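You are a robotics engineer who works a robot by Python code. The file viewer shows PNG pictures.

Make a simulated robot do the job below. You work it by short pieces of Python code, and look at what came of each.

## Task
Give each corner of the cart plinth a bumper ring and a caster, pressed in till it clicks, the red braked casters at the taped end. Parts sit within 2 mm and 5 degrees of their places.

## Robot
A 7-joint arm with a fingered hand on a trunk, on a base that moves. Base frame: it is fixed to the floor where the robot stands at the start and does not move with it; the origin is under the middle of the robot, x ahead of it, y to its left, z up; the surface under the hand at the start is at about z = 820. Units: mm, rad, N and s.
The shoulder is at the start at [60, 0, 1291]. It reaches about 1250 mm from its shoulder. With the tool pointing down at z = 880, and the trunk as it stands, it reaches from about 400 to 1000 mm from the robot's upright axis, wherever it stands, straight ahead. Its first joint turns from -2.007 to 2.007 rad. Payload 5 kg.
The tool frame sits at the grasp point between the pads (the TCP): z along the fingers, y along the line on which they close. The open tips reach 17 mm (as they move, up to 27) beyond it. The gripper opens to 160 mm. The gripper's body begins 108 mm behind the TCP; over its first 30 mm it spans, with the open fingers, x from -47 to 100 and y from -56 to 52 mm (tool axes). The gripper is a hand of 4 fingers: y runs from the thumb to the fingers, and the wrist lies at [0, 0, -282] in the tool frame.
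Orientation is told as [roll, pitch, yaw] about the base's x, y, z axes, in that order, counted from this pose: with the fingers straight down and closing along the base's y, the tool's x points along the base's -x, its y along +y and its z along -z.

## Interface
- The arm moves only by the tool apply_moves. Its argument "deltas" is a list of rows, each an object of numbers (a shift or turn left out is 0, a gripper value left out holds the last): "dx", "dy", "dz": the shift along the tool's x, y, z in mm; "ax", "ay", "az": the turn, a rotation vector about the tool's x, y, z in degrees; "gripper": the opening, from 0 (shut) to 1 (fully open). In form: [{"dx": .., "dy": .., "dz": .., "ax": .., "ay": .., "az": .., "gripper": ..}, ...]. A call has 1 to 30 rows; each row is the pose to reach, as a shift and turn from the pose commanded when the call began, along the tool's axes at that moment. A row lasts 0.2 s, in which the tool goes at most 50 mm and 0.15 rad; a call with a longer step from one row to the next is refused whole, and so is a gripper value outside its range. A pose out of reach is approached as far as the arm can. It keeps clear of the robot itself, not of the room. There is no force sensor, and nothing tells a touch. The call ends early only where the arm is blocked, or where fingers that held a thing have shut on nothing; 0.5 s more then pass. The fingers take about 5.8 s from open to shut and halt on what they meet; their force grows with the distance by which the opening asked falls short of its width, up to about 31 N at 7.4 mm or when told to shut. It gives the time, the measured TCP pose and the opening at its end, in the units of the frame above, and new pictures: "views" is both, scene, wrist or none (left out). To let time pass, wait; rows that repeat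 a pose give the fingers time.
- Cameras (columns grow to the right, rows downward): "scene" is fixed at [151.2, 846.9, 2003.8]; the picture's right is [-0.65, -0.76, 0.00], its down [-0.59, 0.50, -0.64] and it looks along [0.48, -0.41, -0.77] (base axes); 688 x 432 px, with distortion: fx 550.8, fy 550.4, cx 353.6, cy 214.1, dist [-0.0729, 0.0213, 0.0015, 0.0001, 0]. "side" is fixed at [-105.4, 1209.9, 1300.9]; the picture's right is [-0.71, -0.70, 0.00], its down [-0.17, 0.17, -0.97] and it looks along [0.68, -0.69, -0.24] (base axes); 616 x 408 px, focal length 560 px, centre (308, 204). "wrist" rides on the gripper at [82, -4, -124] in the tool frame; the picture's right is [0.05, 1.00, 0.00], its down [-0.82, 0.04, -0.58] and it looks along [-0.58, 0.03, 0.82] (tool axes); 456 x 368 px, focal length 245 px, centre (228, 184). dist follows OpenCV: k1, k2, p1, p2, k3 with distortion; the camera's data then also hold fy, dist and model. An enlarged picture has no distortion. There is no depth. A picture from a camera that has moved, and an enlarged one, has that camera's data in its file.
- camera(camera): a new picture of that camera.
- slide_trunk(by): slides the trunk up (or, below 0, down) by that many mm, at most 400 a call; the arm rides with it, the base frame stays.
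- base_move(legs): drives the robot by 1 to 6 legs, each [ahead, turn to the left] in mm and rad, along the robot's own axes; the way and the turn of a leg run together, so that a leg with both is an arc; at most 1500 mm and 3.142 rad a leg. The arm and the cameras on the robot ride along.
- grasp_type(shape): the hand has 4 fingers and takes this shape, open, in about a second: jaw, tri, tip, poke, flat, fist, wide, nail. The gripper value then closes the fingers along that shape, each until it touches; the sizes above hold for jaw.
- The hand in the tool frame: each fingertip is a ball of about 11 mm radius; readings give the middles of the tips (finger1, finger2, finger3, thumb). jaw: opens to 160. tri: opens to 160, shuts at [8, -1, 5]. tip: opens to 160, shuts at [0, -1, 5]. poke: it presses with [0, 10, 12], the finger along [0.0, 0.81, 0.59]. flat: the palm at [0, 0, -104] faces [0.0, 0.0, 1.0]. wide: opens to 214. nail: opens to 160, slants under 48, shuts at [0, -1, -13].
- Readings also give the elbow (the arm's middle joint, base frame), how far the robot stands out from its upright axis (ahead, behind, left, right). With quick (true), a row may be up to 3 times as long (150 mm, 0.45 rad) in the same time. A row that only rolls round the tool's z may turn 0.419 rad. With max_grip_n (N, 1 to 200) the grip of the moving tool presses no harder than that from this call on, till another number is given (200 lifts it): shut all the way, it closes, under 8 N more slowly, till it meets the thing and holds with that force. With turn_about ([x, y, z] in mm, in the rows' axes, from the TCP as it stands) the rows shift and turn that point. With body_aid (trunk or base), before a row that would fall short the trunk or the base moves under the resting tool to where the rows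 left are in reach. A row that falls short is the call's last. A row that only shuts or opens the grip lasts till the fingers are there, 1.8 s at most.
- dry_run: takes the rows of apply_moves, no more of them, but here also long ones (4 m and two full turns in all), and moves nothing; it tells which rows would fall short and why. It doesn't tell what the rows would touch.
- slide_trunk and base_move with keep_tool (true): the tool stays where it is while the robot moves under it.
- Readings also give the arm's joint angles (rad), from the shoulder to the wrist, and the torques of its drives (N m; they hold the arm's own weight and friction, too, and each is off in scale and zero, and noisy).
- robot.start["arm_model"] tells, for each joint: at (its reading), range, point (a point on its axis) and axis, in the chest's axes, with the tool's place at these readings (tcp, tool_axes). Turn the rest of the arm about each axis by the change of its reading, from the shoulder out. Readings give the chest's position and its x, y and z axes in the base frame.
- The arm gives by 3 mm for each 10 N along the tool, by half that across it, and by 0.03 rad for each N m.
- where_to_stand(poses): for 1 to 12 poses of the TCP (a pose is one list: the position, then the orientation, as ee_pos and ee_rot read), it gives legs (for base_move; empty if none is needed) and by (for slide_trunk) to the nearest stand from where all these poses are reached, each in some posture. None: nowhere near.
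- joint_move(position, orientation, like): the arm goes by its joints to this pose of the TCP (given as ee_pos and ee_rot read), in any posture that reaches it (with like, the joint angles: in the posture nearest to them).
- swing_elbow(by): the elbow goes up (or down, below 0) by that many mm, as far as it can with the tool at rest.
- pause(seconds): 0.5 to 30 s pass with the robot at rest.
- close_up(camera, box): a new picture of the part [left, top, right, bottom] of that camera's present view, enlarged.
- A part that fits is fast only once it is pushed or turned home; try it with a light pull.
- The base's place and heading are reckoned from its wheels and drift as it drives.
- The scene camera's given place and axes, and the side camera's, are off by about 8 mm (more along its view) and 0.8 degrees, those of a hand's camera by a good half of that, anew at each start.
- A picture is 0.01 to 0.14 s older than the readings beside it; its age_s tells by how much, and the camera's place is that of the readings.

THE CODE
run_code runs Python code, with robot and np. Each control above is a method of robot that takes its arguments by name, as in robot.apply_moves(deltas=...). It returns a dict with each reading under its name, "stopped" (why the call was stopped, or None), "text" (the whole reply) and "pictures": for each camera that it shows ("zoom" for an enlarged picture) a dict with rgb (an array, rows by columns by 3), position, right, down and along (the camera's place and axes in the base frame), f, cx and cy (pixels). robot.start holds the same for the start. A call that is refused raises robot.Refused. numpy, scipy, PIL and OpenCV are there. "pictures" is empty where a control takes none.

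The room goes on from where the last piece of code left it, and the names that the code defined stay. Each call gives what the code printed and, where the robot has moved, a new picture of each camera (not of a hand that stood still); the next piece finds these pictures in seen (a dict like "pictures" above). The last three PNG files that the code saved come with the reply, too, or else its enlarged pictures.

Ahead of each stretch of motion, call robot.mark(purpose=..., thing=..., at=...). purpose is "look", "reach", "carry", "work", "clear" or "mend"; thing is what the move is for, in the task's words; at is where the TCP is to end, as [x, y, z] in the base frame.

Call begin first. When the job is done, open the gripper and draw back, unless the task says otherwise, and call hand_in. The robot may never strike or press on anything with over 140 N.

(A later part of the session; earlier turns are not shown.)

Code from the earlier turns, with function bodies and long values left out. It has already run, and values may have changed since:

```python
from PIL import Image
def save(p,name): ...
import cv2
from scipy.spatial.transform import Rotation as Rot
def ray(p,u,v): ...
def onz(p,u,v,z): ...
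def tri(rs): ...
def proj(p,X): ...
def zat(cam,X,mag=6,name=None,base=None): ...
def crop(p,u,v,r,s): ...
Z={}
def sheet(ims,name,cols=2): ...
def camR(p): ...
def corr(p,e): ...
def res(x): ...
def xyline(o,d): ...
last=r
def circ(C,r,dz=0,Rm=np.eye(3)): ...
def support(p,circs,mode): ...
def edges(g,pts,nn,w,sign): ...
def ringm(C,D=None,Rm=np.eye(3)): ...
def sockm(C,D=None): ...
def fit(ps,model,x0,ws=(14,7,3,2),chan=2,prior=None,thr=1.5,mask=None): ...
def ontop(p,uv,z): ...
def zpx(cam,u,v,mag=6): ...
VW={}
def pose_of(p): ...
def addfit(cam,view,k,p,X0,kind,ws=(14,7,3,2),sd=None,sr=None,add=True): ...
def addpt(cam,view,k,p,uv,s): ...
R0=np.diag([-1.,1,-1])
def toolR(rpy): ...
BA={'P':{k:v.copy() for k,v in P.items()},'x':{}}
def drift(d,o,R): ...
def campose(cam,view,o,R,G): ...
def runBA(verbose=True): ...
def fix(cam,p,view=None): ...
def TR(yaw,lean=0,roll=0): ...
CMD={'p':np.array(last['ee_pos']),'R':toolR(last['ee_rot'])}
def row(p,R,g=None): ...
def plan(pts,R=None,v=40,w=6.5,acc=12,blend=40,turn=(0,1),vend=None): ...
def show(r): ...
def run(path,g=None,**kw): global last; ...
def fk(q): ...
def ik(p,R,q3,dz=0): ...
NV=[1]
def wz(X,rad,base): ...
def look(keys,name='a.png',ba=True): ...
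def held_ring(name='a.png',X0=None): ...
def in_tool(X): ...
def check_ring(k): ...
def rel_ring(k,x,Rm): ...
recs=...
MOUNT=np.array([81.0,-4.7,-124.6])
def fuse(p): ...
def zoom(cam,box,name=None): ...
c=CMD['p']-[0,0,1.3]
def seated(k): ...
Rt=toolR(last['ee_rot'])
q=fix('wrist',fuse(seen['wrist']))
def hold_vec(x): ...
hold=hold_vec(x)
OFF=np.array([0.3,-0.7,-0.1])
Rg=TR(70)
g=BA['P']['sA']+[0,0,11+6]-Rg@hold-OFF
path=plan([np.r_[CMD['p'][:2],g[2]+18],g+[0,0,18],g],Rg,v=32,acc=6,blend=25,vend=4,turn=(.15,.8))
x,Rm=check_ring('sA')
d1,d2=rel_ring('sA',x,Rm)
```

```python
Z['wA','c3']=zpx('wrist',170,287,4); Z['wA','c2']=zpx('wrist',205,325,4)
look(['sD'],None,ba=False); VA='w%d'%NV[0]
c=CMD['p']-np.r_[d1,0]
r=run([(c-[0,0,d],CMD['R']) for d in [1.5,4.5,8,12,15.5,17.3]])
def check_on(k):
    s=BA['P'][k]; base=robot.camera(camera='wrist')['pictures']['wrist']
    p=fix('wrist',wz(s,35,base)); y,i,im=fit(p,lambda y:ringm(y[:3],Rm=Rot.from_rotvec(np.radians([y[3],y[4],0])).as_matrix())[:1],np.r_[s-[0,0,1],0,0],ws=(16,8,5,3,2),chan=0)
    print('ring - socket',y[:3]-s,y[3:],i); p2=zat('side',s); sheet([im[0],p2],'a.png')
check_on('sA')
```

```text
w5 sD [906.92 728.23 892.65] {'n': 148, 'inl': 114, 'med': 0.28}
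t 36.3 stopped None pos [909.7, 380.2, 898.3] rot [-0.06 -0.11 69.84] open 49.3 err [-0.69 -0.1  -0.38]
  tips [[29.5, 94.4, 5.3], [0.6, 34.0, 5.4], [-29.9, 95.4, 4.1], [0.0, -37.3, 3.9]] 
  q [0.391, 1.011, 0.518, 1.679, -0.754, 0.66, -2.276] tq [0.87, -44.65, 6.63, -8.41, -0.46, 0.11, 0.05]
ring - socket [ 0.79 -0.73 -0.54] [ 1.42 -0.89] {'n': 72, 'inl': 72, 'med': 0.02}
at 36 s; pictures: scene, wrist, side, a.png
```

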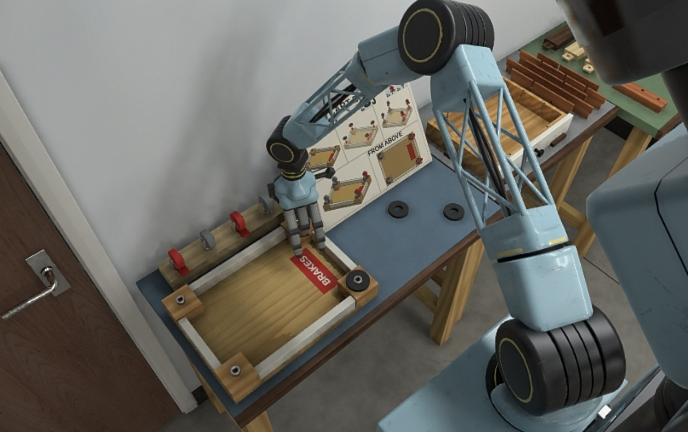

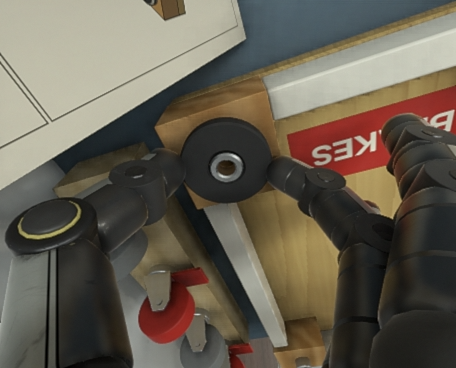

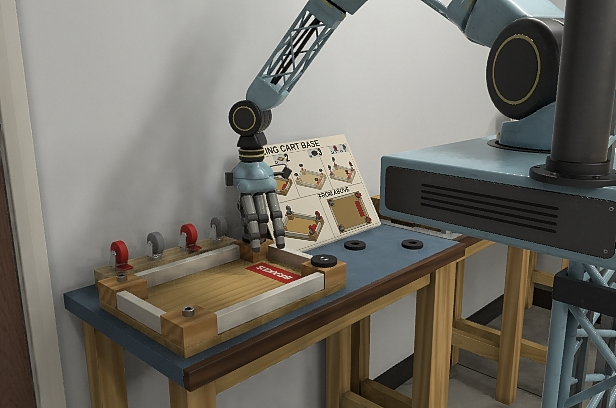

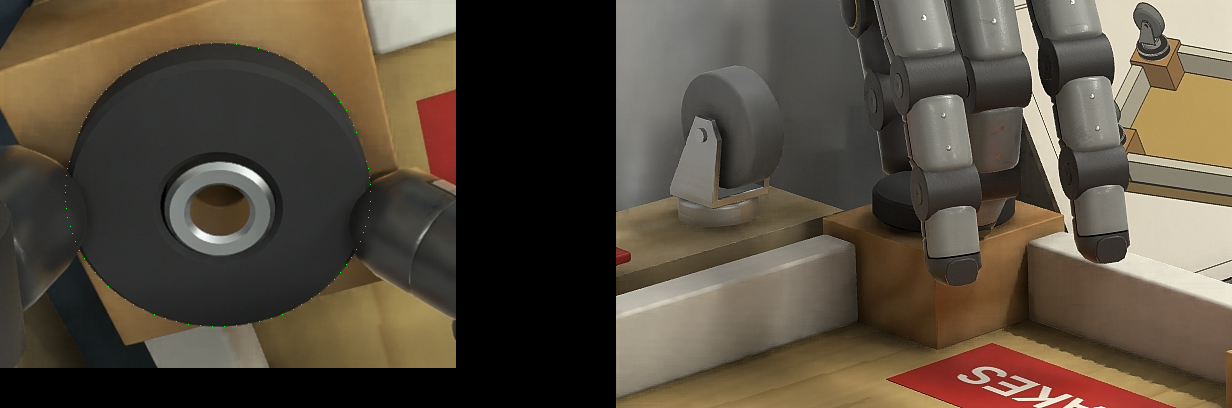

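```python
r=run([(CMD['p'],CMD['R'])],g=70)
robot.mark(purpose='reach',thing='third bumper ring',at=[812,114,839])
OFF=np.array([0.3,-0.4,-0.6])
Rg=TR(50); g=np.r_[BA['P']['r1'][:2],839.1]-Rg@[0,-2,0]-OFF
path=plan([CMD['p']+[0,0,42],[825,330,942],g+[0,0,85],g],Rg,v=38,acc=10,blend=30,vend=3,turn=(.25,.8)); print(len(path))
r=run(path)
look(['r1'],None)
print(hold_vec(BA['P']['r1']))
```

```text
t 38.0 stopped None pos [909.6, 380.1, 898.3] rot [-0.06 -0.11 69.84] open 69.6 err [-0.79 -0.2  -0.38]
  tips [[29.9, 124.1, -13.8], [-0.5, 45.0, 6.7], [-30.4, 124.6, -15.3], [-0.2, -47.5, 4.2]] 
  q [0.389, 1.011, 0.518, 1.679, -0.754, 0.66, -2.276] tq [0.62, -44.39, 7.68, -6.78, -0.09, 0.17, -0.11]
19
t 42.2 stopped None pos [809.7, 114.2, 839.1] rot [ 0.17 -0.06 50.31] open 69.7 err [-1.14 -0.61 -0.6 ]
  tips [[29.6, 124.5, -14.9], [-0.5, 45.0, 6.7], [-29.7, 125.3, -15.3], [-0.2, -47.5, 4.2]] 
  q [0.738, 1.051, 0.4, 1.726, -0.737, 0.524, -2.34] tq [0.77, -42.95, 6.88, -6.45, -0.08, 0.32, -0.11]
w6 r1 [811.88 112.76 834.25] {'n': 90, 'inl': 90, 'med': 0.01}
  res side r3 [0.54 0.35 2.87]
cost 22.778972343715804
scene [ 2.24 -3.84 -2.18] [-0.55  0.31 -0.23]
side [-2.04 -0.06 -3.35] [-0.34  0.02  0.38]
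wrist [-1.1  -1.57  3.21] [-0.12  0.2   0.12]
drift [5.55 1.88] 0.010318915789842405 scale% [-0.07] [-0.03 -0.06 -0.03]
r1 [812.66 113.18 830.87] [0.54 0.53 0.74]
r2 [791.59 207.39 830.89] [0.52 0.5  0.74]
r3 [679.91 266.93 830.87] [0.55 0.49 0.74]
r4 [706.12   0.98 830.86] [0.63 0.55 0.74]
sA [911.91 379.1  890.1 ] [0.6  0.62 0.71]
sB [682.16 375.63 890.09] [0.58 0.53 0.71]
sC [676.98 725.21 890.09] [0.98 0.78 0.71]
sD [907.11 728.64 890.09] [0.98 0.87 0.71]
[-1.13 -2.35  8.34]
at 42 s; pictures: scene, wrist, side, 153_zoom.png
```

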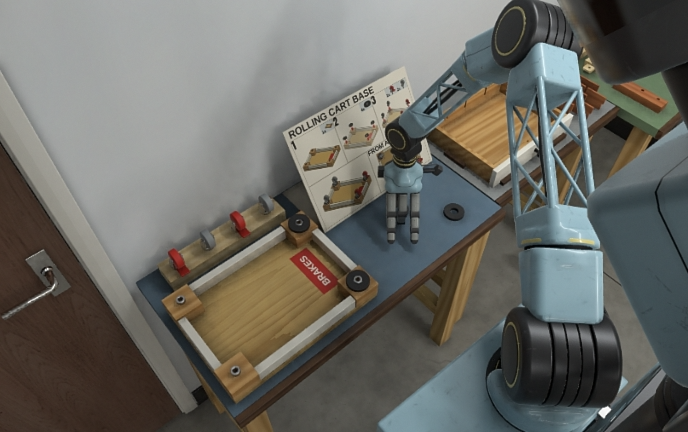

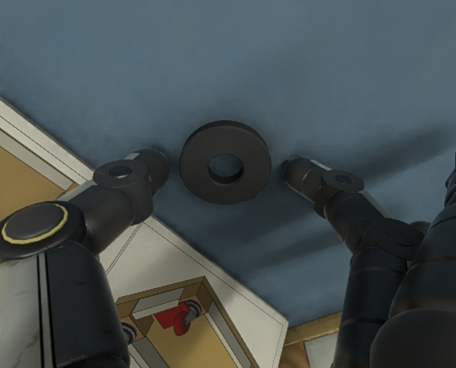

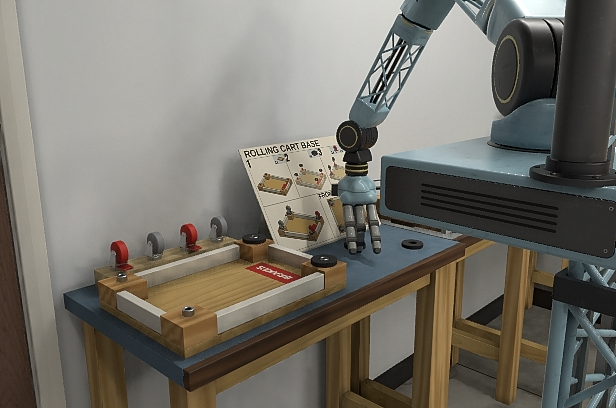

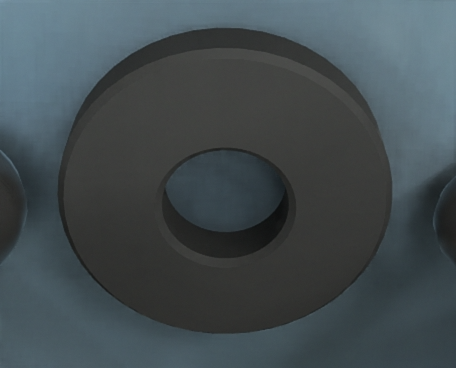

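```python
r=run([(CMD['p'],CMD['R'])],g=0,max_grip_n=10)
x,Rm,ims=held_ring(None); hold=hold_vec(x); print(hold)
assert 46<last['opening']<56
OFF=np.array([0.0,-0.3,-0.4])
robot.mark(purpose='carry',thing='third bumper ring',at=[675,726,898])
Rg=TR(50); g=BA['P']['sC']+[0,0,11+6]-Rg@hold-OFF
path=plan([np.r_[CMD['p'][:2],g[2]+22],g+[0,0,20],g],Rg,v=42,acc=7,blend=28,vend=4); print(len(path),g)
r=run(path)
x,Rm=check_ring('sC'); d1,d2=rel_ring('sC',x,Rm)
```

```text
t 43.9 stopped None pos [809.7, 114.2, 838.9] rot [ 0.06  0.06 50.31] open 51.9 err [-1.14 -0.61 -0.8 ]
  tips [[30.0, 111.7, -5.2], [0.0, 36.6, 6.1], [-29.7, 111.9, -5.2], [-0.3, -38.3, 3.6]] 
  q [0.737, 1.051, 0.398, 1.726, -0.738, 0.522, -2.339] tq [0.04, -42.89, 5.77, -6.6, -0.1, 0.16, 0.05]
ring top [812.02 114.1  830.97   0.67  -0.09] {'n': 149, 'inl': 136, 'med': 0.24} in tool [-1.41 -1.86  7.93] axis [ 0.63 -0.3 ]
[-1.51 -1.22  8.1 ]
26 [675.08 725.14 915.59]
t 49.5 stopped None pos [673.7, 724.0, 915.6] rot [ 0.17  0.06 50.31] open 51.7 err [-1.38 -1.14  0.01]
  tips [[30.0, 98.0, 4.1], [0.0, 36.6, 6.1], [-30.4, 94.6, 4.2], [0.1, -38.9, 4.1]] 
  q [-0.368, 0.787, 0.298, 2.075, -0.613, 0.365, -1.314] tq [-0.01, -36.15, 2.64, -5.5, -0.28, 0.04, 0.02]
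ring top [676.85 724.63 907.02   0.6    0.06] {'n': 142, 'inl': 116, 'med': 0.27} in tool [-2.5  -2.04  8.57] axis [ 0.48 -0.26]
wrist: ring bottom - socket [-0.15 -0.47  5.92]
wrist direct: ring - socket [-0.25 -1.03] {'n': 85, 'inl': 61, 'med': 0.47}
fixed: ring - socket [ 0.59 -2.02  5.77] {'n': 83, 'inl': 64, 'med': 0.32}
at 50 s; pictures: scene, wrist, side, a.png
```

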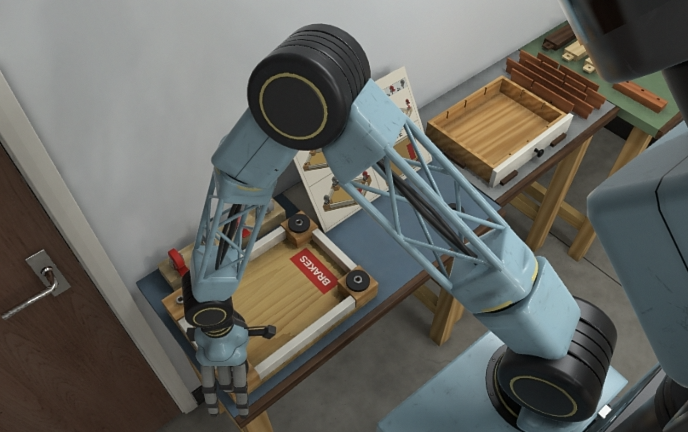

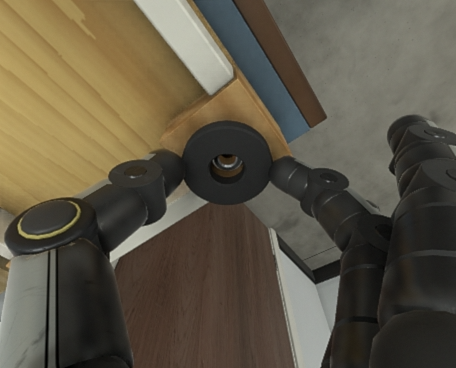

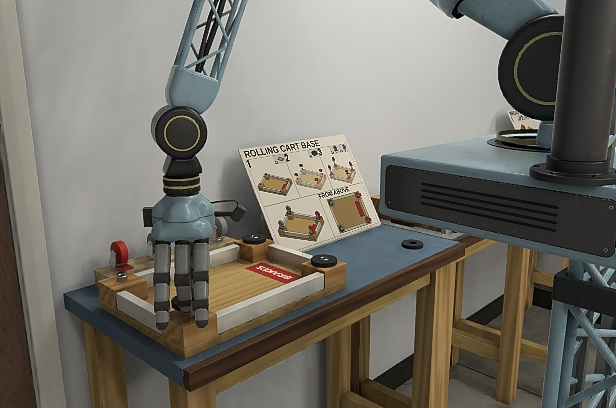

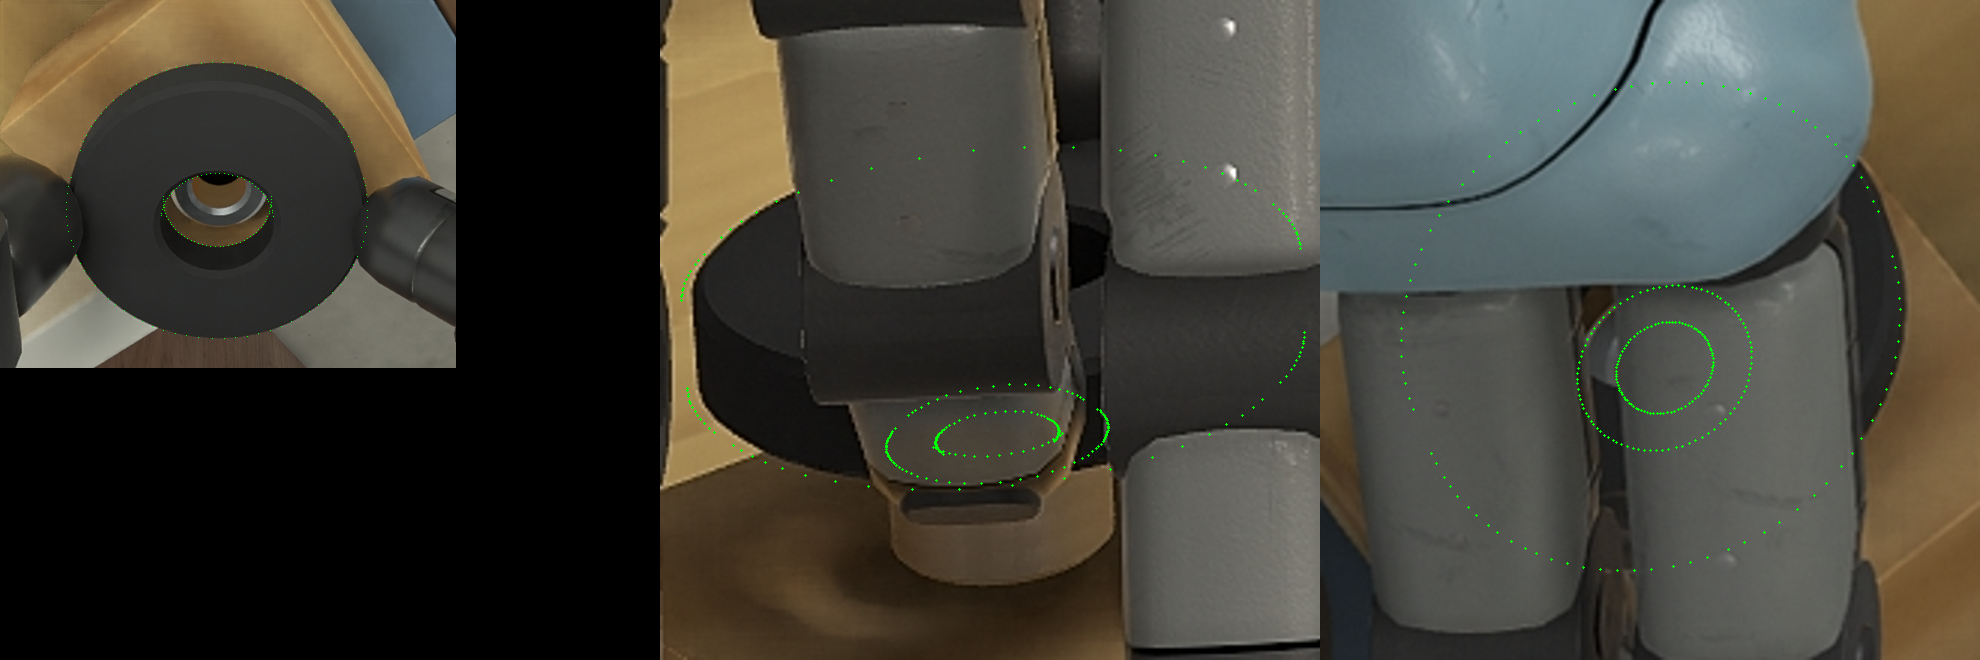

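```python
c=CMD['p']+[0.1,1.2,0]
r=run([(c-[0,0,d],CMD['R']) for d in [1.5,4.5,8,12,15.7,17.7]])
check_on('sC')
```

```text
t 51.0 stopped None pos [674.5, 725.5, 899.0] rot [ 0.06  0.06 50.31] open 51.5 err [-0.68 -0.84  1.11]
  tips [[30.0, 98.0, 4.1], [0.6, 35.1, 6.1], [-30.4, 94.6, 4.2], [0.1, -38.9, 4.1]] 
  q [-0.389, 0.817, 0.274, 2.065, -0.627, 0.34, -1.299] tq [-0.58, -36.34, 2.57, -5.05, -0.17, -0.16, -0.13]
ring - socket [ 0.04  0.63 -0.08] [0.36 0.26] {'n': 77, 'inl': 74, 'med': 0.01}
at 51 s; pictures: scene, wrist, side, a.png
```

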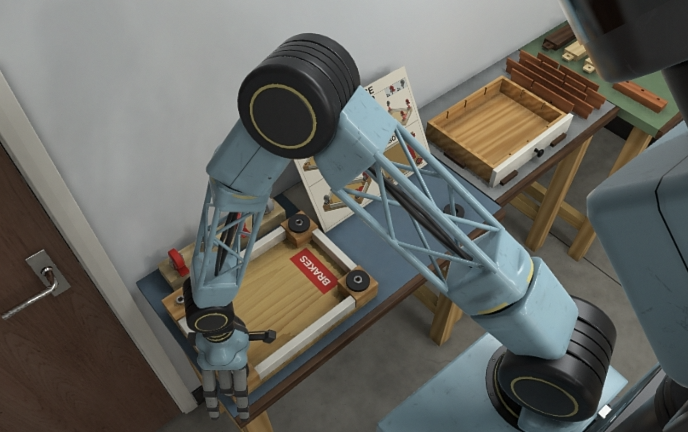

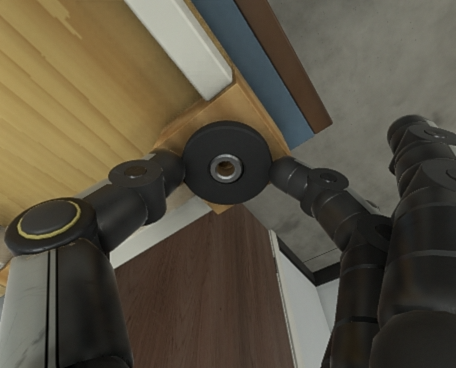

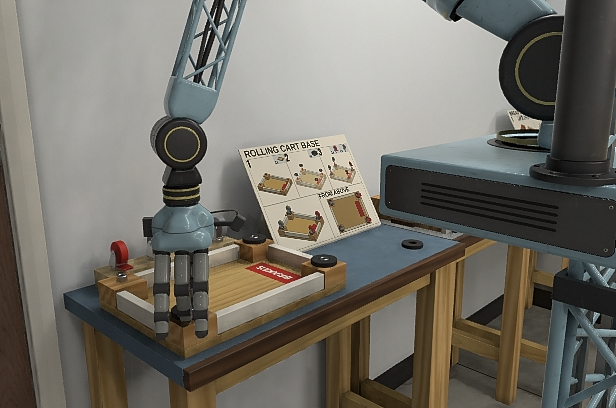

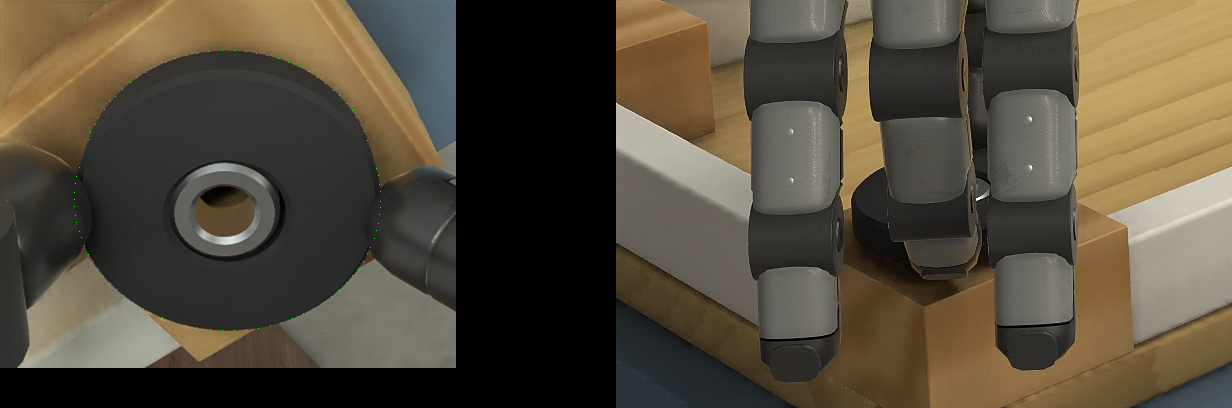

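```python
look(['sC'],None,ba=False)
r=run([(CMD['p'],CMD['R'])],g=70)
robot.mark(purpose='reach',thing='fourth bumper ring',at=[705,3,839])
OFF=np.array([-0.2,-0.5,-0.3])
Rg=TR(25); g=np.r_[BA['P']['r4'][:2],839.1]-Rg@[0,-2,0]-OFF
path=plan([CMD['p']+[0,0,42],g+[0,0,95],g],Rg,v=46,acc=10,blend=32,vend=3,turn=(.1,.8)); print(len(path))
r=run(path)
look(['r4'],None)
print(hold_vec(BA['P']['r4']))
```

```text
w7 sC [676.3  724.86 893.29] {'n': 180, 'inl': 111, 'med': 0.52}
t 52.6 stopped None pos [674.4, 725.6, 899.0] rot [ 0.17  0.06 50.31] open 69.4 err [-0.78 -0.74  1.11]
  tips [[29.9, 121.6, -12.7], [0.7, 45.4, 6.6], [-30.2, 124.8, -14.5], [0.1, -47.5, 3.8]] 
  q [-0.389, 0.817, 0.276, 2.065, -0.627, 0.34, -1.299] tq [1.38, -37.65, 3.88, -6.08, 0.04, 0.19, -0.04]
28
t 58.5 stopped None pos [704.0, 3.0, 839.1] rot [ 0.11  0.11 25.1 ] open 69.5 err [-1.47 -0.29 -0.3 ]
  tips [[29.7, 125.2, -15.4], [0.7, 45.4, 6.6], [-30.2, 125.4, -14.1], [0.1, -47.5, 3.8]] 
  q [0.92, 1.009, 0.325, 1.803, -0.679, 0.447, -2.15] tq [0.75, -41.57, 5.49, -5.73, 0.05, 0.22, -0.13]
w8 r4 [704.91   0.59 834.43] {'n': 90, 'inl': 90, 'med': 0.01}
  res side r3 [0.55 0.33 2.83]
cost 23.66576906542177
scene [ 1.47 -3.86 -2.29] [-0.56  0.33 -0.23]
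side [-2.7  -0.06 -3.56] [-0.34  0.04  0.37]
wrist [-0.82 -1.57  3.21] [-0.11  0.19  0.12]
drift [5.37 1.6 ] 0.012192066905624785 scale% [-0.05] [-0.05 -0.07 -0.07]
r1 [812.4  113.17 830.93] [0.46 0.48 0.71]
r2 [791.34 207.4  830.95] [0.46 0.46 0.71]
r3 [679.67 266.97 830.94] [0.45 0.44 0.7 ]
r4 [705.82   0.94 830.93] [0.47 0.47 0.71]
sA [911.72 379.11 890.13] [0.52 0.5  0.69]
sB [681.97 375.69 890.13] [0.45 0.46 0.69]
sC [676.89 725.31 890.13] [0.54 0.51 0.7 ]
sD [906.97 728.7  890.13] [0.66 0.58 0.69]
[-0.3  -2.29  8.27]
at 59 s; pictures: scene, wrist, side, 176_zoom.png, 180_zoom.png
```

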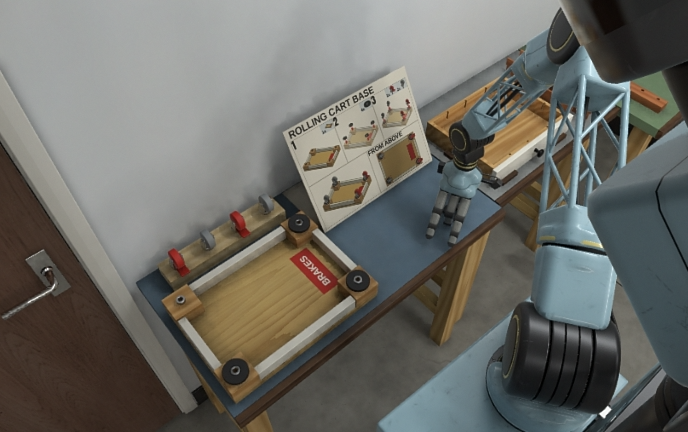

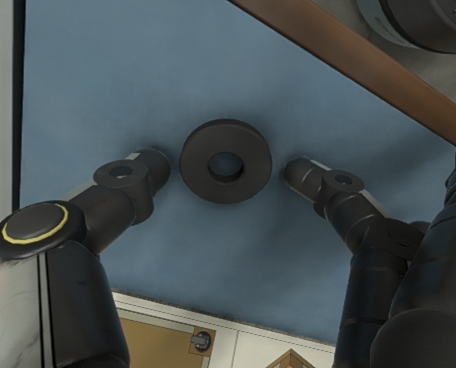

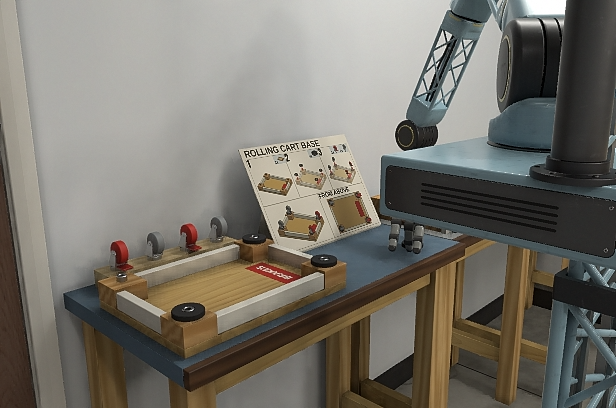

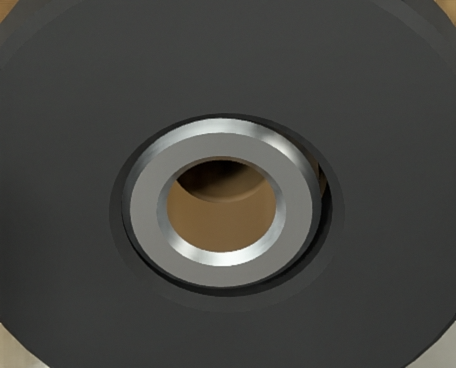

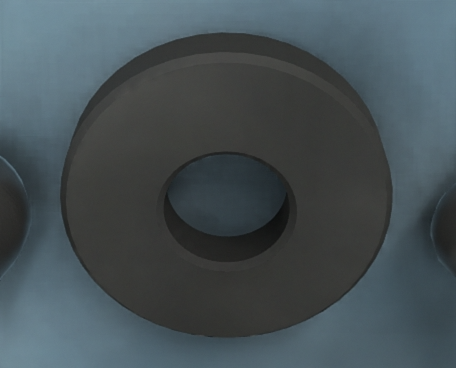

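```python
seated('sA'); seated('sC')
r=run([(CMD['p'],CMD['R'])],g=0,max_grip_n=10)
x,Rm,ims=held_ring(None); hold=hold_vec(x); print(hold)
assert 46<last['opening']<56
OFF=np.array([-0.8,-0.6,-0.2])
robot.mark(purpose='carry',thing='fourth bumper ring',at=[906,730,898])
g=BA['P']['sD']+[0,0,11+6]-Rg@hold-OFF
path=plan([np.r_[CMD['p'][:2],g[2]+22],g+[0,0,20],g],Rg,v=46,acc=7,blend=28,vend=4); print(len(path),g)
r=run(path)
x,Rm=check_ring('sD'); d1,d2=rel_ring('sD',x,Rm)
```

```text
ring on sA [-0.02 -0.75 -1.14] [0.14 0.01] {'n': 155, 'inl': 149, 'med': 0.04}
ring on sC [-0.15  0.18 -1.33] [0.04 0.01] {'n': 180, 'inl': 180, 'med': 0.25}
t 60.2 stopped None pos [704.2, 3.1, 839.4] rot [ 0.    0.06 25.1 ] open 49.7 err [-1.27 -0.19  0.  ]
  tips [[30.1, 112.9, -4.3], [0.6, 34.9, 5.8], [-29.7, 111.3, -4.8], [0.2, -37.8, 4.0]] 
  q [0.92, 1.009, 0.323, 1.803, -0.681, 0.445, -2.149] tq [-0.25, -41.62, 4.58, -5.5, -0.15, 0.13, -0.06]
ring top [705.34   1.39 830.82   0.43  -0.5 ] {'n': 157, 'inl': 142, 'med': 0.24} in tool [-0.32 -2.03  8.58] axis [ 0.69 -0.18]
[ 0.1  -1.6   8.57]
28 [907.19 730.8  915.9 ]
t 66.2 stopped None pos [906.9, 730.7, 916.4] rot [ 0.17 -0.11 24.98] open 49.3 err [-0.29 -0.1   0.5 ]
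  tips [[29.8, 96.9, 3.8], [0.6, 34.9, 5.8], [-30.0, 95.0, 4.8], [1.0, -36.5, 4.3]] 
  q [-0.216, 1.025, 0.368, 1.482, -0.478, 0.723, -1.251] tq [0.29, -47.08, 4.45, -9.65, -0.21, 0.04, -0.03]
ring top [907.26 729.71 907.27   0.78  -0.65] {'n': 151, 'inl': 127, 'med': 0.25} in tool [ 0.11 -1.08  9.13] axis [ 0.8  -0.26]
wrist: ring bottom - socket [0.41 1.15 6.14]
wrist direct: ring - socket [0.98 1.16] {'n': 68, 'inl': 36, 'med': 0.59}
fixed: ring - socket [0.7  1.01 6.82] {'n': 110, 'inl': 89, 'med': 0.24}
at 66 s; pictures: scene, wrist, side, a.png
```

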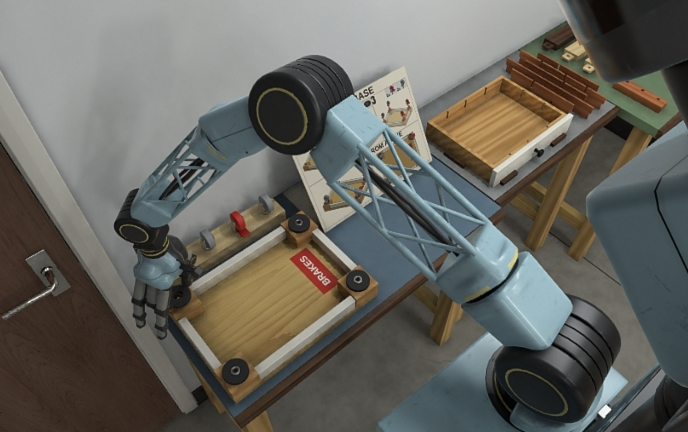

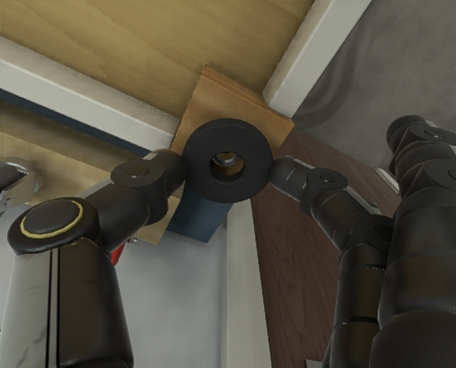

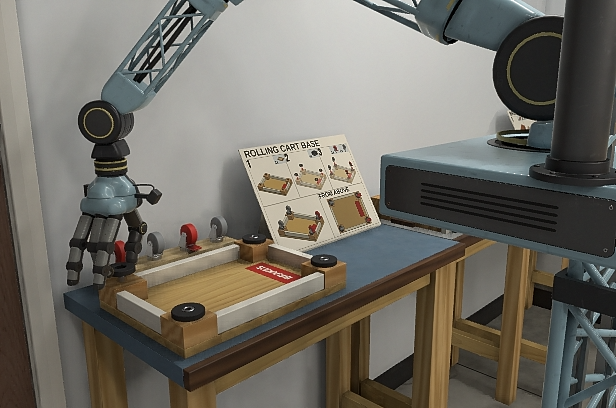

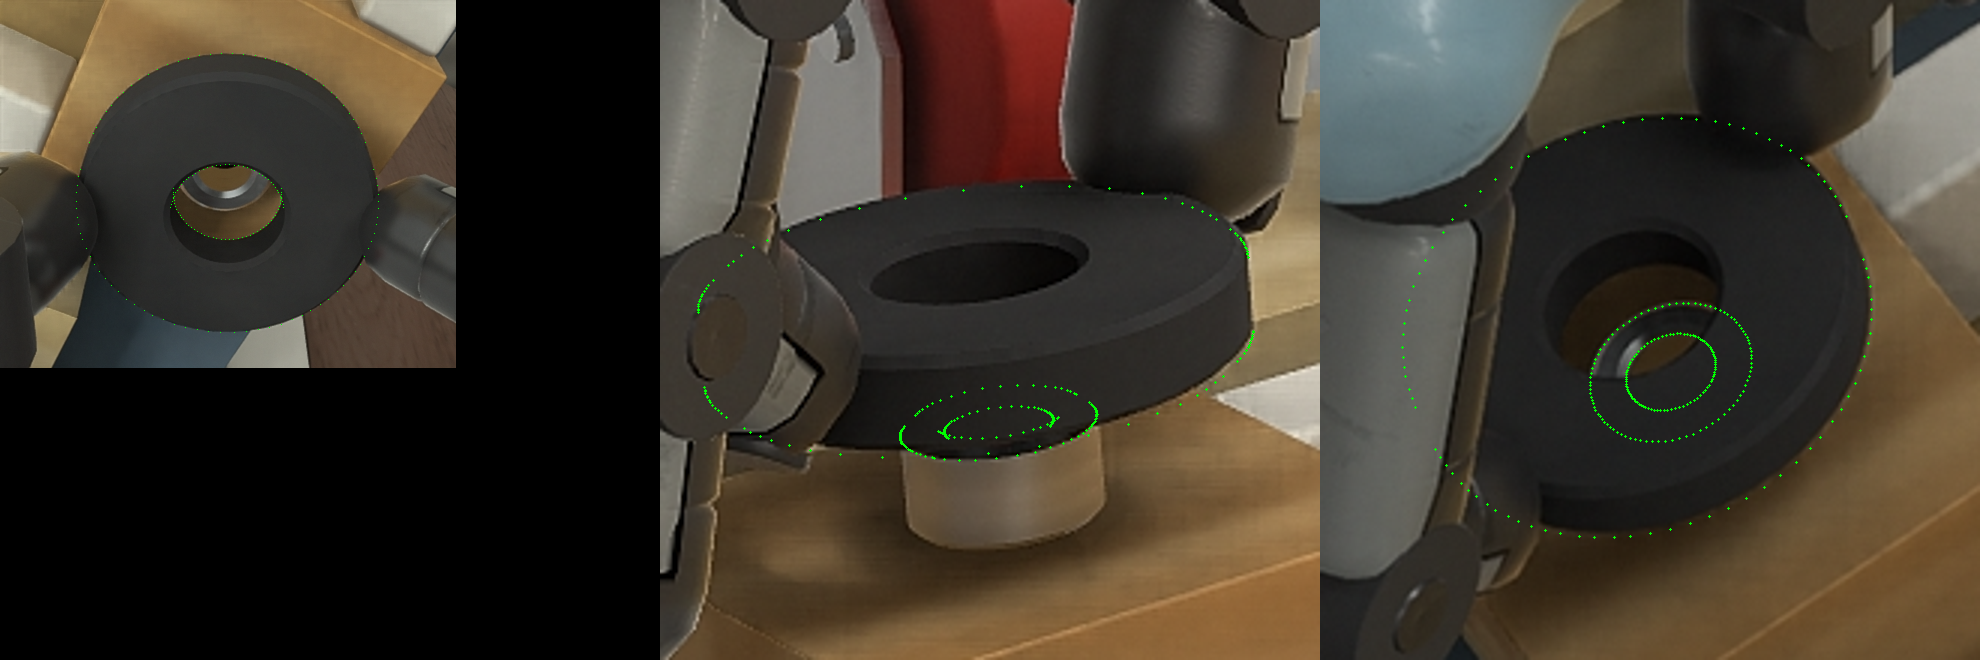

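```python
c=CMD['p']+[-0.7,-1.1,0]
r=run([(c-[0,0,d],CMD['R']) for d in [1.5,4.5,8,12,15.7,17.7]])
check_on('sD')
look(['sD'],None,ba=False); runBA(False)
def big(p,box,s):
    return Image.fromarray(p['rgb']).crop(box).resize(((box[2]-box[0])*s,(box[3]-box[1])*s),Image.BICUBIC)
sheet([big(Z['side','c12'],(370,100,530,310),4),big(Z['scene','c12'],(360,50,520,230),4),big(Z['wA','c3'],(80,30,400,350),2)],'b.png',3)
for k in ['ax1','ax2','ax3','ax4','ped1','ped1b','rackBL','blkA','blkA2']: print(k,BA['P'][k])
```

```text
t 67.7 stopped None pos [906.5, 730.0, 897.7] rot [ 0.17 -0.11 24.98] open 49.2 err [ 0.01  0.3  -0.5 ]
  tips [[29.8, 96.9, 3.8], [0.6, 34.9, 5.8], [-30.0, 95.0, 4.8], [1.0, -36.5, 4.3]] 
  q [-0.22, 1.047, 0.36, 1.478, -0.485, 0.703, -1.248] tq [0.08, -47.82, 4.93, -9.66, -0.11, 0.11, -0.04]
ring - socket [-0.23 -0.34 -0.54] [ 0.41 -0.34] {'n': 75, 'inl': 72, 'med': 0.02}
w9 sD [905.63 728.66 893.33] {'n': 176, 'inl': 91, 'med': 0.57}
ax1 [1005.62  697.16  902.96]
ax2 [1005.25  607.92  903.5 ]
ax3 [1008.52  516.89  901.95]
ax4 [1009.14  427.67  902.68]
ped1 [970.72 691.15 874.47]
ped1b [970.96 668.97 874.76]
rackBL [1050.62  722.02  862.22]
blkA [946.49 413.69 877.1 ]
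blkA2 [877.08 412.23 877.88]
at 68 s; pictures: scene, wrist, side, a.png, b.png
```

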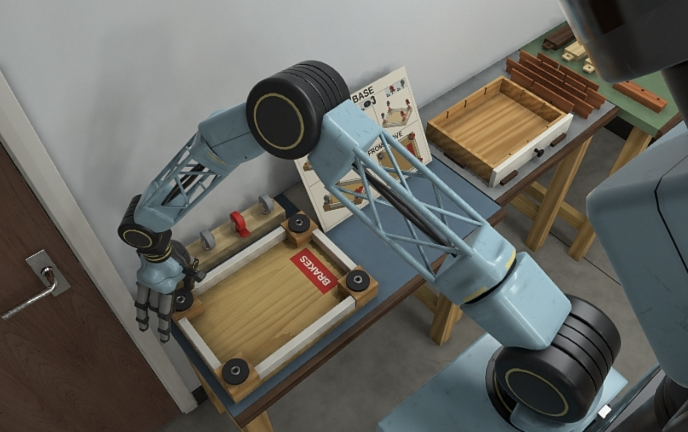

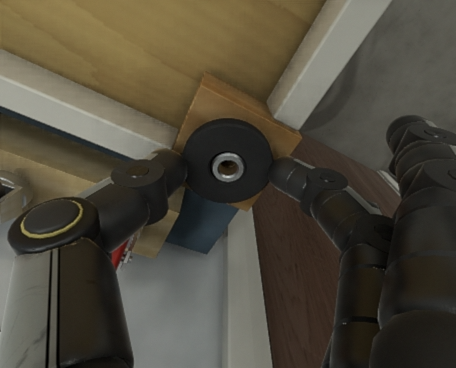

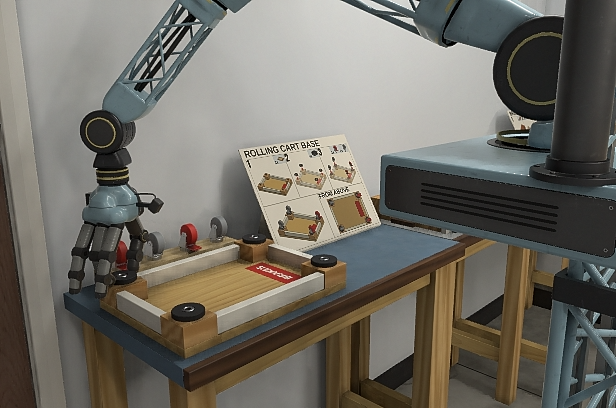

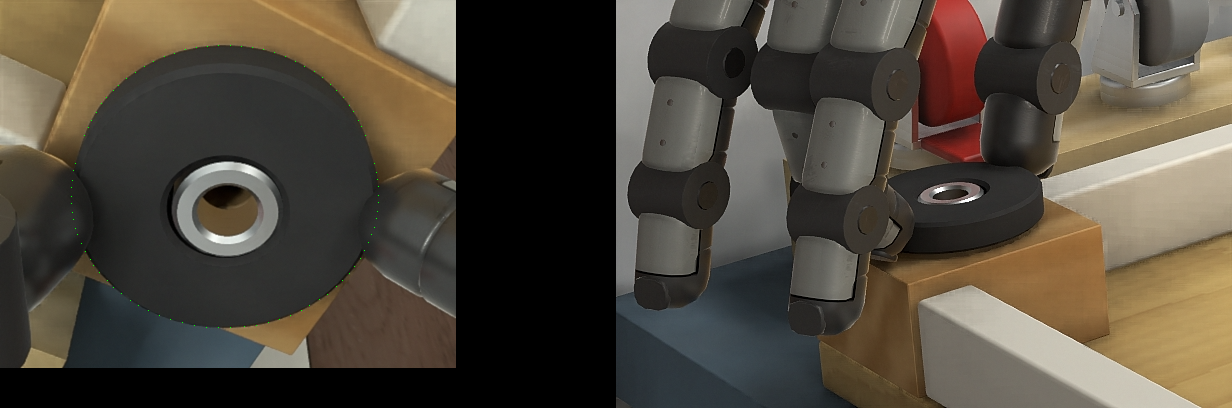

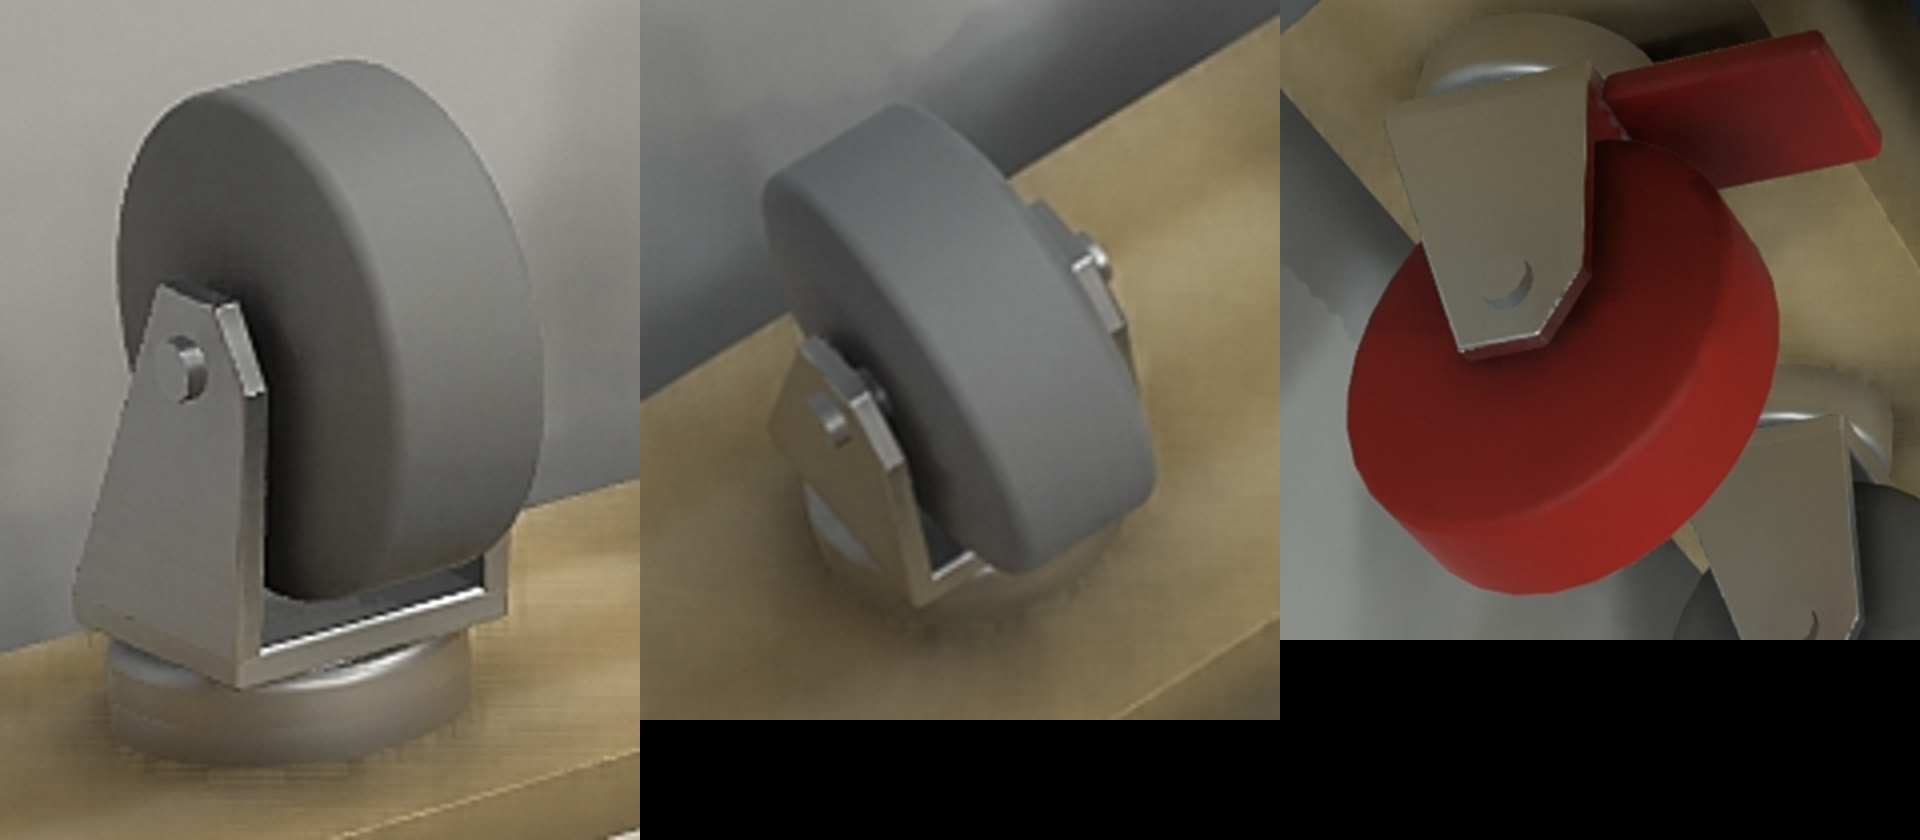

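```python
RY=Rot.from_euler('x',-90,degrees=True).as_matrix()  # circle normal along +y
def wheelm(C,Rm,R=25,hw=9,e=2.0):
    cs=[]
    for sg in (1,-1):
        for a in np.radians([0,30,60,90]): cs.append(circ(C,R-e+e*np.cos(a),sg*(hw-e+e*np.sin(a)),Rm@RY))
    return [(cs,'out',-1)]
red=lambda a:255*(a[...,0]-a[...,1])/(a[...,0]+a[...,1]+10)
Rz=lambda d:Rot.from_euler('z',d,degrees=True).as_matrix()
ps=[fix('side',Z['side','c34']),fix('scene',Z['scene','c34']),fix('wrist',Z['wA','c3'])]
x3,i,im=fit(ps[:2],lambda x:wheelm(x[:3],Rz(x[3]),*x[4:]),[1008,501,902,0.9,25,9,2],ws=(10,6,3,2),chan=red); print(x3,i)
ps1=[fix('side',Z['side','c12']),fix('scene',Z['scene','c12'])]
x1,i,im1=fit(ps1,lambda x:wheelm(x[:3],Rz(x[3]),*x[4:]),[1005,681,902,0.9,25,9,2],ws=(10,6,3,2),chan=red); print(x1,i)
x2,i,im2=fit(ps1,lambda x:[(wheelm(x[:3],Rz(x[3]),*x1[4:])[0][0],'out',0)],np.r_[(x1+x3)[:4]/2],ws=(4,3,2),chan=0); print(x2,i)
x4,i,im4=fit(ps[:2],lambda x:[(wheelm(x[:3],Rz(x[3]),*x1[4:])[0][0],'out',0)],np.r_[(3*x3-x1)[:4]/2],ws=(4,3,2),chan=0); print(x4,i)
sheet([im[0],im[1],im2[0],im2[1]],'a.png')
# fork points on caster 2 by two views
sdp=lambda u,v:ray(ps1[0],370+u/4,100+v/4); scp=lambda u,v:ray(ps1[1],360+(u-640)/4,50+v/4)
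for n,a,b in [('botfront',(238,688),(918,607)),('topback',(160,286),(804,343)),('topfront',(216,307),(852,402)),('knee',(247,397),(888,469)),('axle',(176,373),(822,422)),('botback',(76,621),(772,436))]:
    X,e=tri([sdp(*a),scp(*b)]); print(n,Rz(.9).T@(X-x2[:3]),np.array(e))
def onplane(od,C,n): o,d=od; return o+d*((C-o)@n)/(d@n)
for n,a in [('botfront',(1588,62)),('botback',(1386,106)),('topback',(1460,348)),('topfront',(1538,334)),('knee',(1583,264))]:
    print(n,Rz(.9).T@(onplane(ray(ps[2],80+(a[0]-1280)/2,30+a[1]/2),x3[:3]+Rz(.9)@[0,14,0],Rz(.9)[:,1])-x3[:3]))
for a in [(108,690),(471,670),(289,680)]:
    o,d=sdp(*a); print('base disc',Rz(.9).T@(onplane((o,d),x2[:3],Rz(.9)[:,1])-x2[:3]))
print('disc width',(471-108)/4*((x2[:3]-ps1[0]['position'])@ps1[0]['along'])/ps1[0]['f'])
print('rack',[onz(ps1[1],*uv,861) for uv in [(136,288),(213,394)]],[onz(ps[1],*uv,861) for uv in [(1117-688,106),(1207-688,193)]])
```

```text
[1007.61  501.59  903.07    1.23   24.77    8.55    2.03] {'n': 171, 'inl': 140, 'med': 0.2}
[1005.67  681.17  902.88    1.87   24.84    8.45    2.22] {'n': 173, 'inl': 122, 'med': 0.29}
[1005.97  591.67  903.25    1.84] {'n': 171, 'inl': 128, 'med': 0.47}
[1008.37  412.05  903.38    1.99] {'n': 165, 'inl': 128, 'med': 0.28}
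botfront [ -3.34  14.52 -31.56] [0.17 0.17]
topback [ 5.63 14.09  6.44] [0.3 0.3]
topfront [-4.54 14.33  6.67] [0.2 0.2]
knee [-8.41 14.16 -1.41] [0.11 0.11]
axle [ 0.66 16.28 -0.54] [0.02 0.02]
botback [ 26.74  14.16 -32.09] [0.04 0.04]
botfront [ 16.35  14.   -57.13]
botback [ 50.69  14.   -57.27]
topback [ 26.14  14.   -12.91]
topfront [ 14.57  14.   -12.73]
knee [  9.93  14.   -22.05]
base disc [ 47.08  -0.   -47.8 ]
base disc [-20.59  -0.   -29.36]
base disc [ 12.69  -0.   -38.42]
disc width 34.63885089446651
rack [array([1051.24,  721.52,  861.  ]), array([983.33, 722.19, 861.  ])] [array([1057.09,  372.49,  861.  ]), array([988.03, 371.3 , 861.  ])]
at 68 s; pictures: a.png
```

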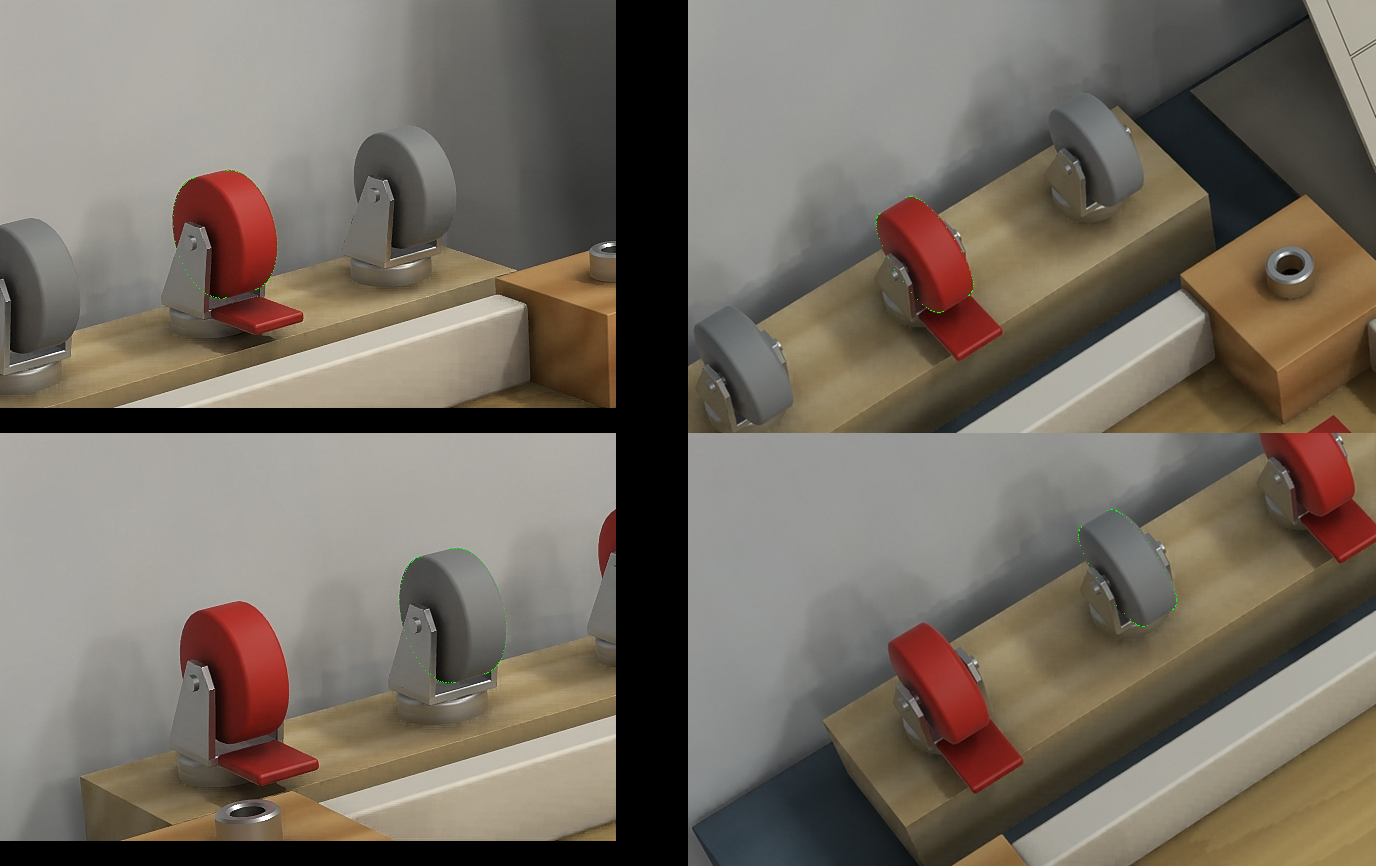

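```python
YAW=0.83
CS={'c1':np.array([1017.3,681.4,861.]),'c2':np.array([1018.3,591.7,861.]),'c3':np.array([1019.5,501.8,861.]),'c4':np.array([1020.7,412.0,861.])}
PM=np.array([0,-1.0,4.9]); LEAN=8; ROLL=2.3
def CR(yaw): return Rz(yaw)@Rot.from_euler('x',ROLL,degrees=True).as_matrix()@Rot.from_euler('y',-LEAN,degrees=True).as_matrix()@R0
def wheelC(B,Rm): return B+Rm@[-12,0,42]
FORK=np.array([(-15,10),(15,10),(15,13),(-7,48.5),(-17,48.5),(-20.5,40.5),(-15,13),(-15,10)],float)
def draw_caster(p,B,Rm,s=2,L=None,rs=5.5):
    a=np.array(Image.fromarray(p['rgb']).resize((p['rgb'].shape[1]*s,p['rgb'].shape[0]*s),Image.BICUBIC))
    pts=[support(p,*wheelm(wheelC(B,Rm),Rm,24.85,8.5,2.1)[0][:2])[1],proj(p,circ(B,17,0.5,Rm))[::6]]
    for sg in (1,-1):
        for i in range(len(FORK)-1):
            t=np.linspace(0,1,10)[:,None]; f=FORK[i]*(1-t)+FORK[i+1]*t
            pts.append(proj(p,B+np.c_[f[:,0],np.full(10,14.*sg),f[:,1]]@Rm.T))
    if L: pts.append(proj(p,circ(B,rs,-L,Rm))[::12])
    for u,v in np.vstack(pts)*s: cv2.circle(a,(int(u),int(v)),1,(0,255,0),-1)
    return a
r=run([(CMD['p'],CMD['R'])],g=68)
OFF=np.array([-0.4,-0.1,-0.2])
Rg=CR(YAW); g=CS['c1']+[-0.5,0,25.5]-Rg@PM-OFF
robot.mark(purpose='reach',thing='red braked caster',at=[float(v) for v in g.round()])
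path=plan([CMD['p']+[0,0,78],g+[0,0,86],g],Rg,v=28,acc=9,blend=32,vend=3,turn=(.12,.6)); print(len(path),g)
r=run(path,g=[None]*4+[50]*(len(path)-4))
B=CS['c1']; pw=fix('wrist',zpx('wrist',228,170,2.2)); ps=[fix(c,zat(c,B+[0,0,35],mag=5)) for c in ['side','scene']]
sheet([draw_caster(pw,B,Rz(YAW)),draw_caster(ps[0],B,Rz(YAW))],'a.png')
```

```text
t 69.4 stopped None pos [906.5, 730.1, 897.8] rot [ 0.17 -0.11 24.98] open 67.1 err [ 0.01  0.4  -0.4 ]
  tips [[29.6, 123.7, -13.4], [0.0, 43.9, 6.2], [-30.1, 122.4, -11.7], [-0.1, -46.4, 4.3]] 
  q [-0.22, 1.047, 0.36, 1.478, -0.485, 0.703, -1.248] tq [0.36, -45.93, 4.79, -9.4, 0.06, 0.1, -0.06]
16 [1016.51  682.29  891.59]
t 72.9 stopped None pos [1017.0, 681.9, 892.2] rot [ 2.35 -8.08  0.57] open 50.1 err [ 0.49 -0.39  0.61]
  tips [[30.2, 123.3, -13.7], [-0.4, 35.0, 5.7], [-29.5, 125.4, -14.8], [1.0, -36.5, 3.7]] 
  q [-0.199, 1.112, 0.258, 1.309, -0.398, 0.623, -1.0] tq [0.29, -50.06, 4.42, -11.96, -0.24, -0.33, -0.09]
at 73 s; pictures: scene, wrist, side
```

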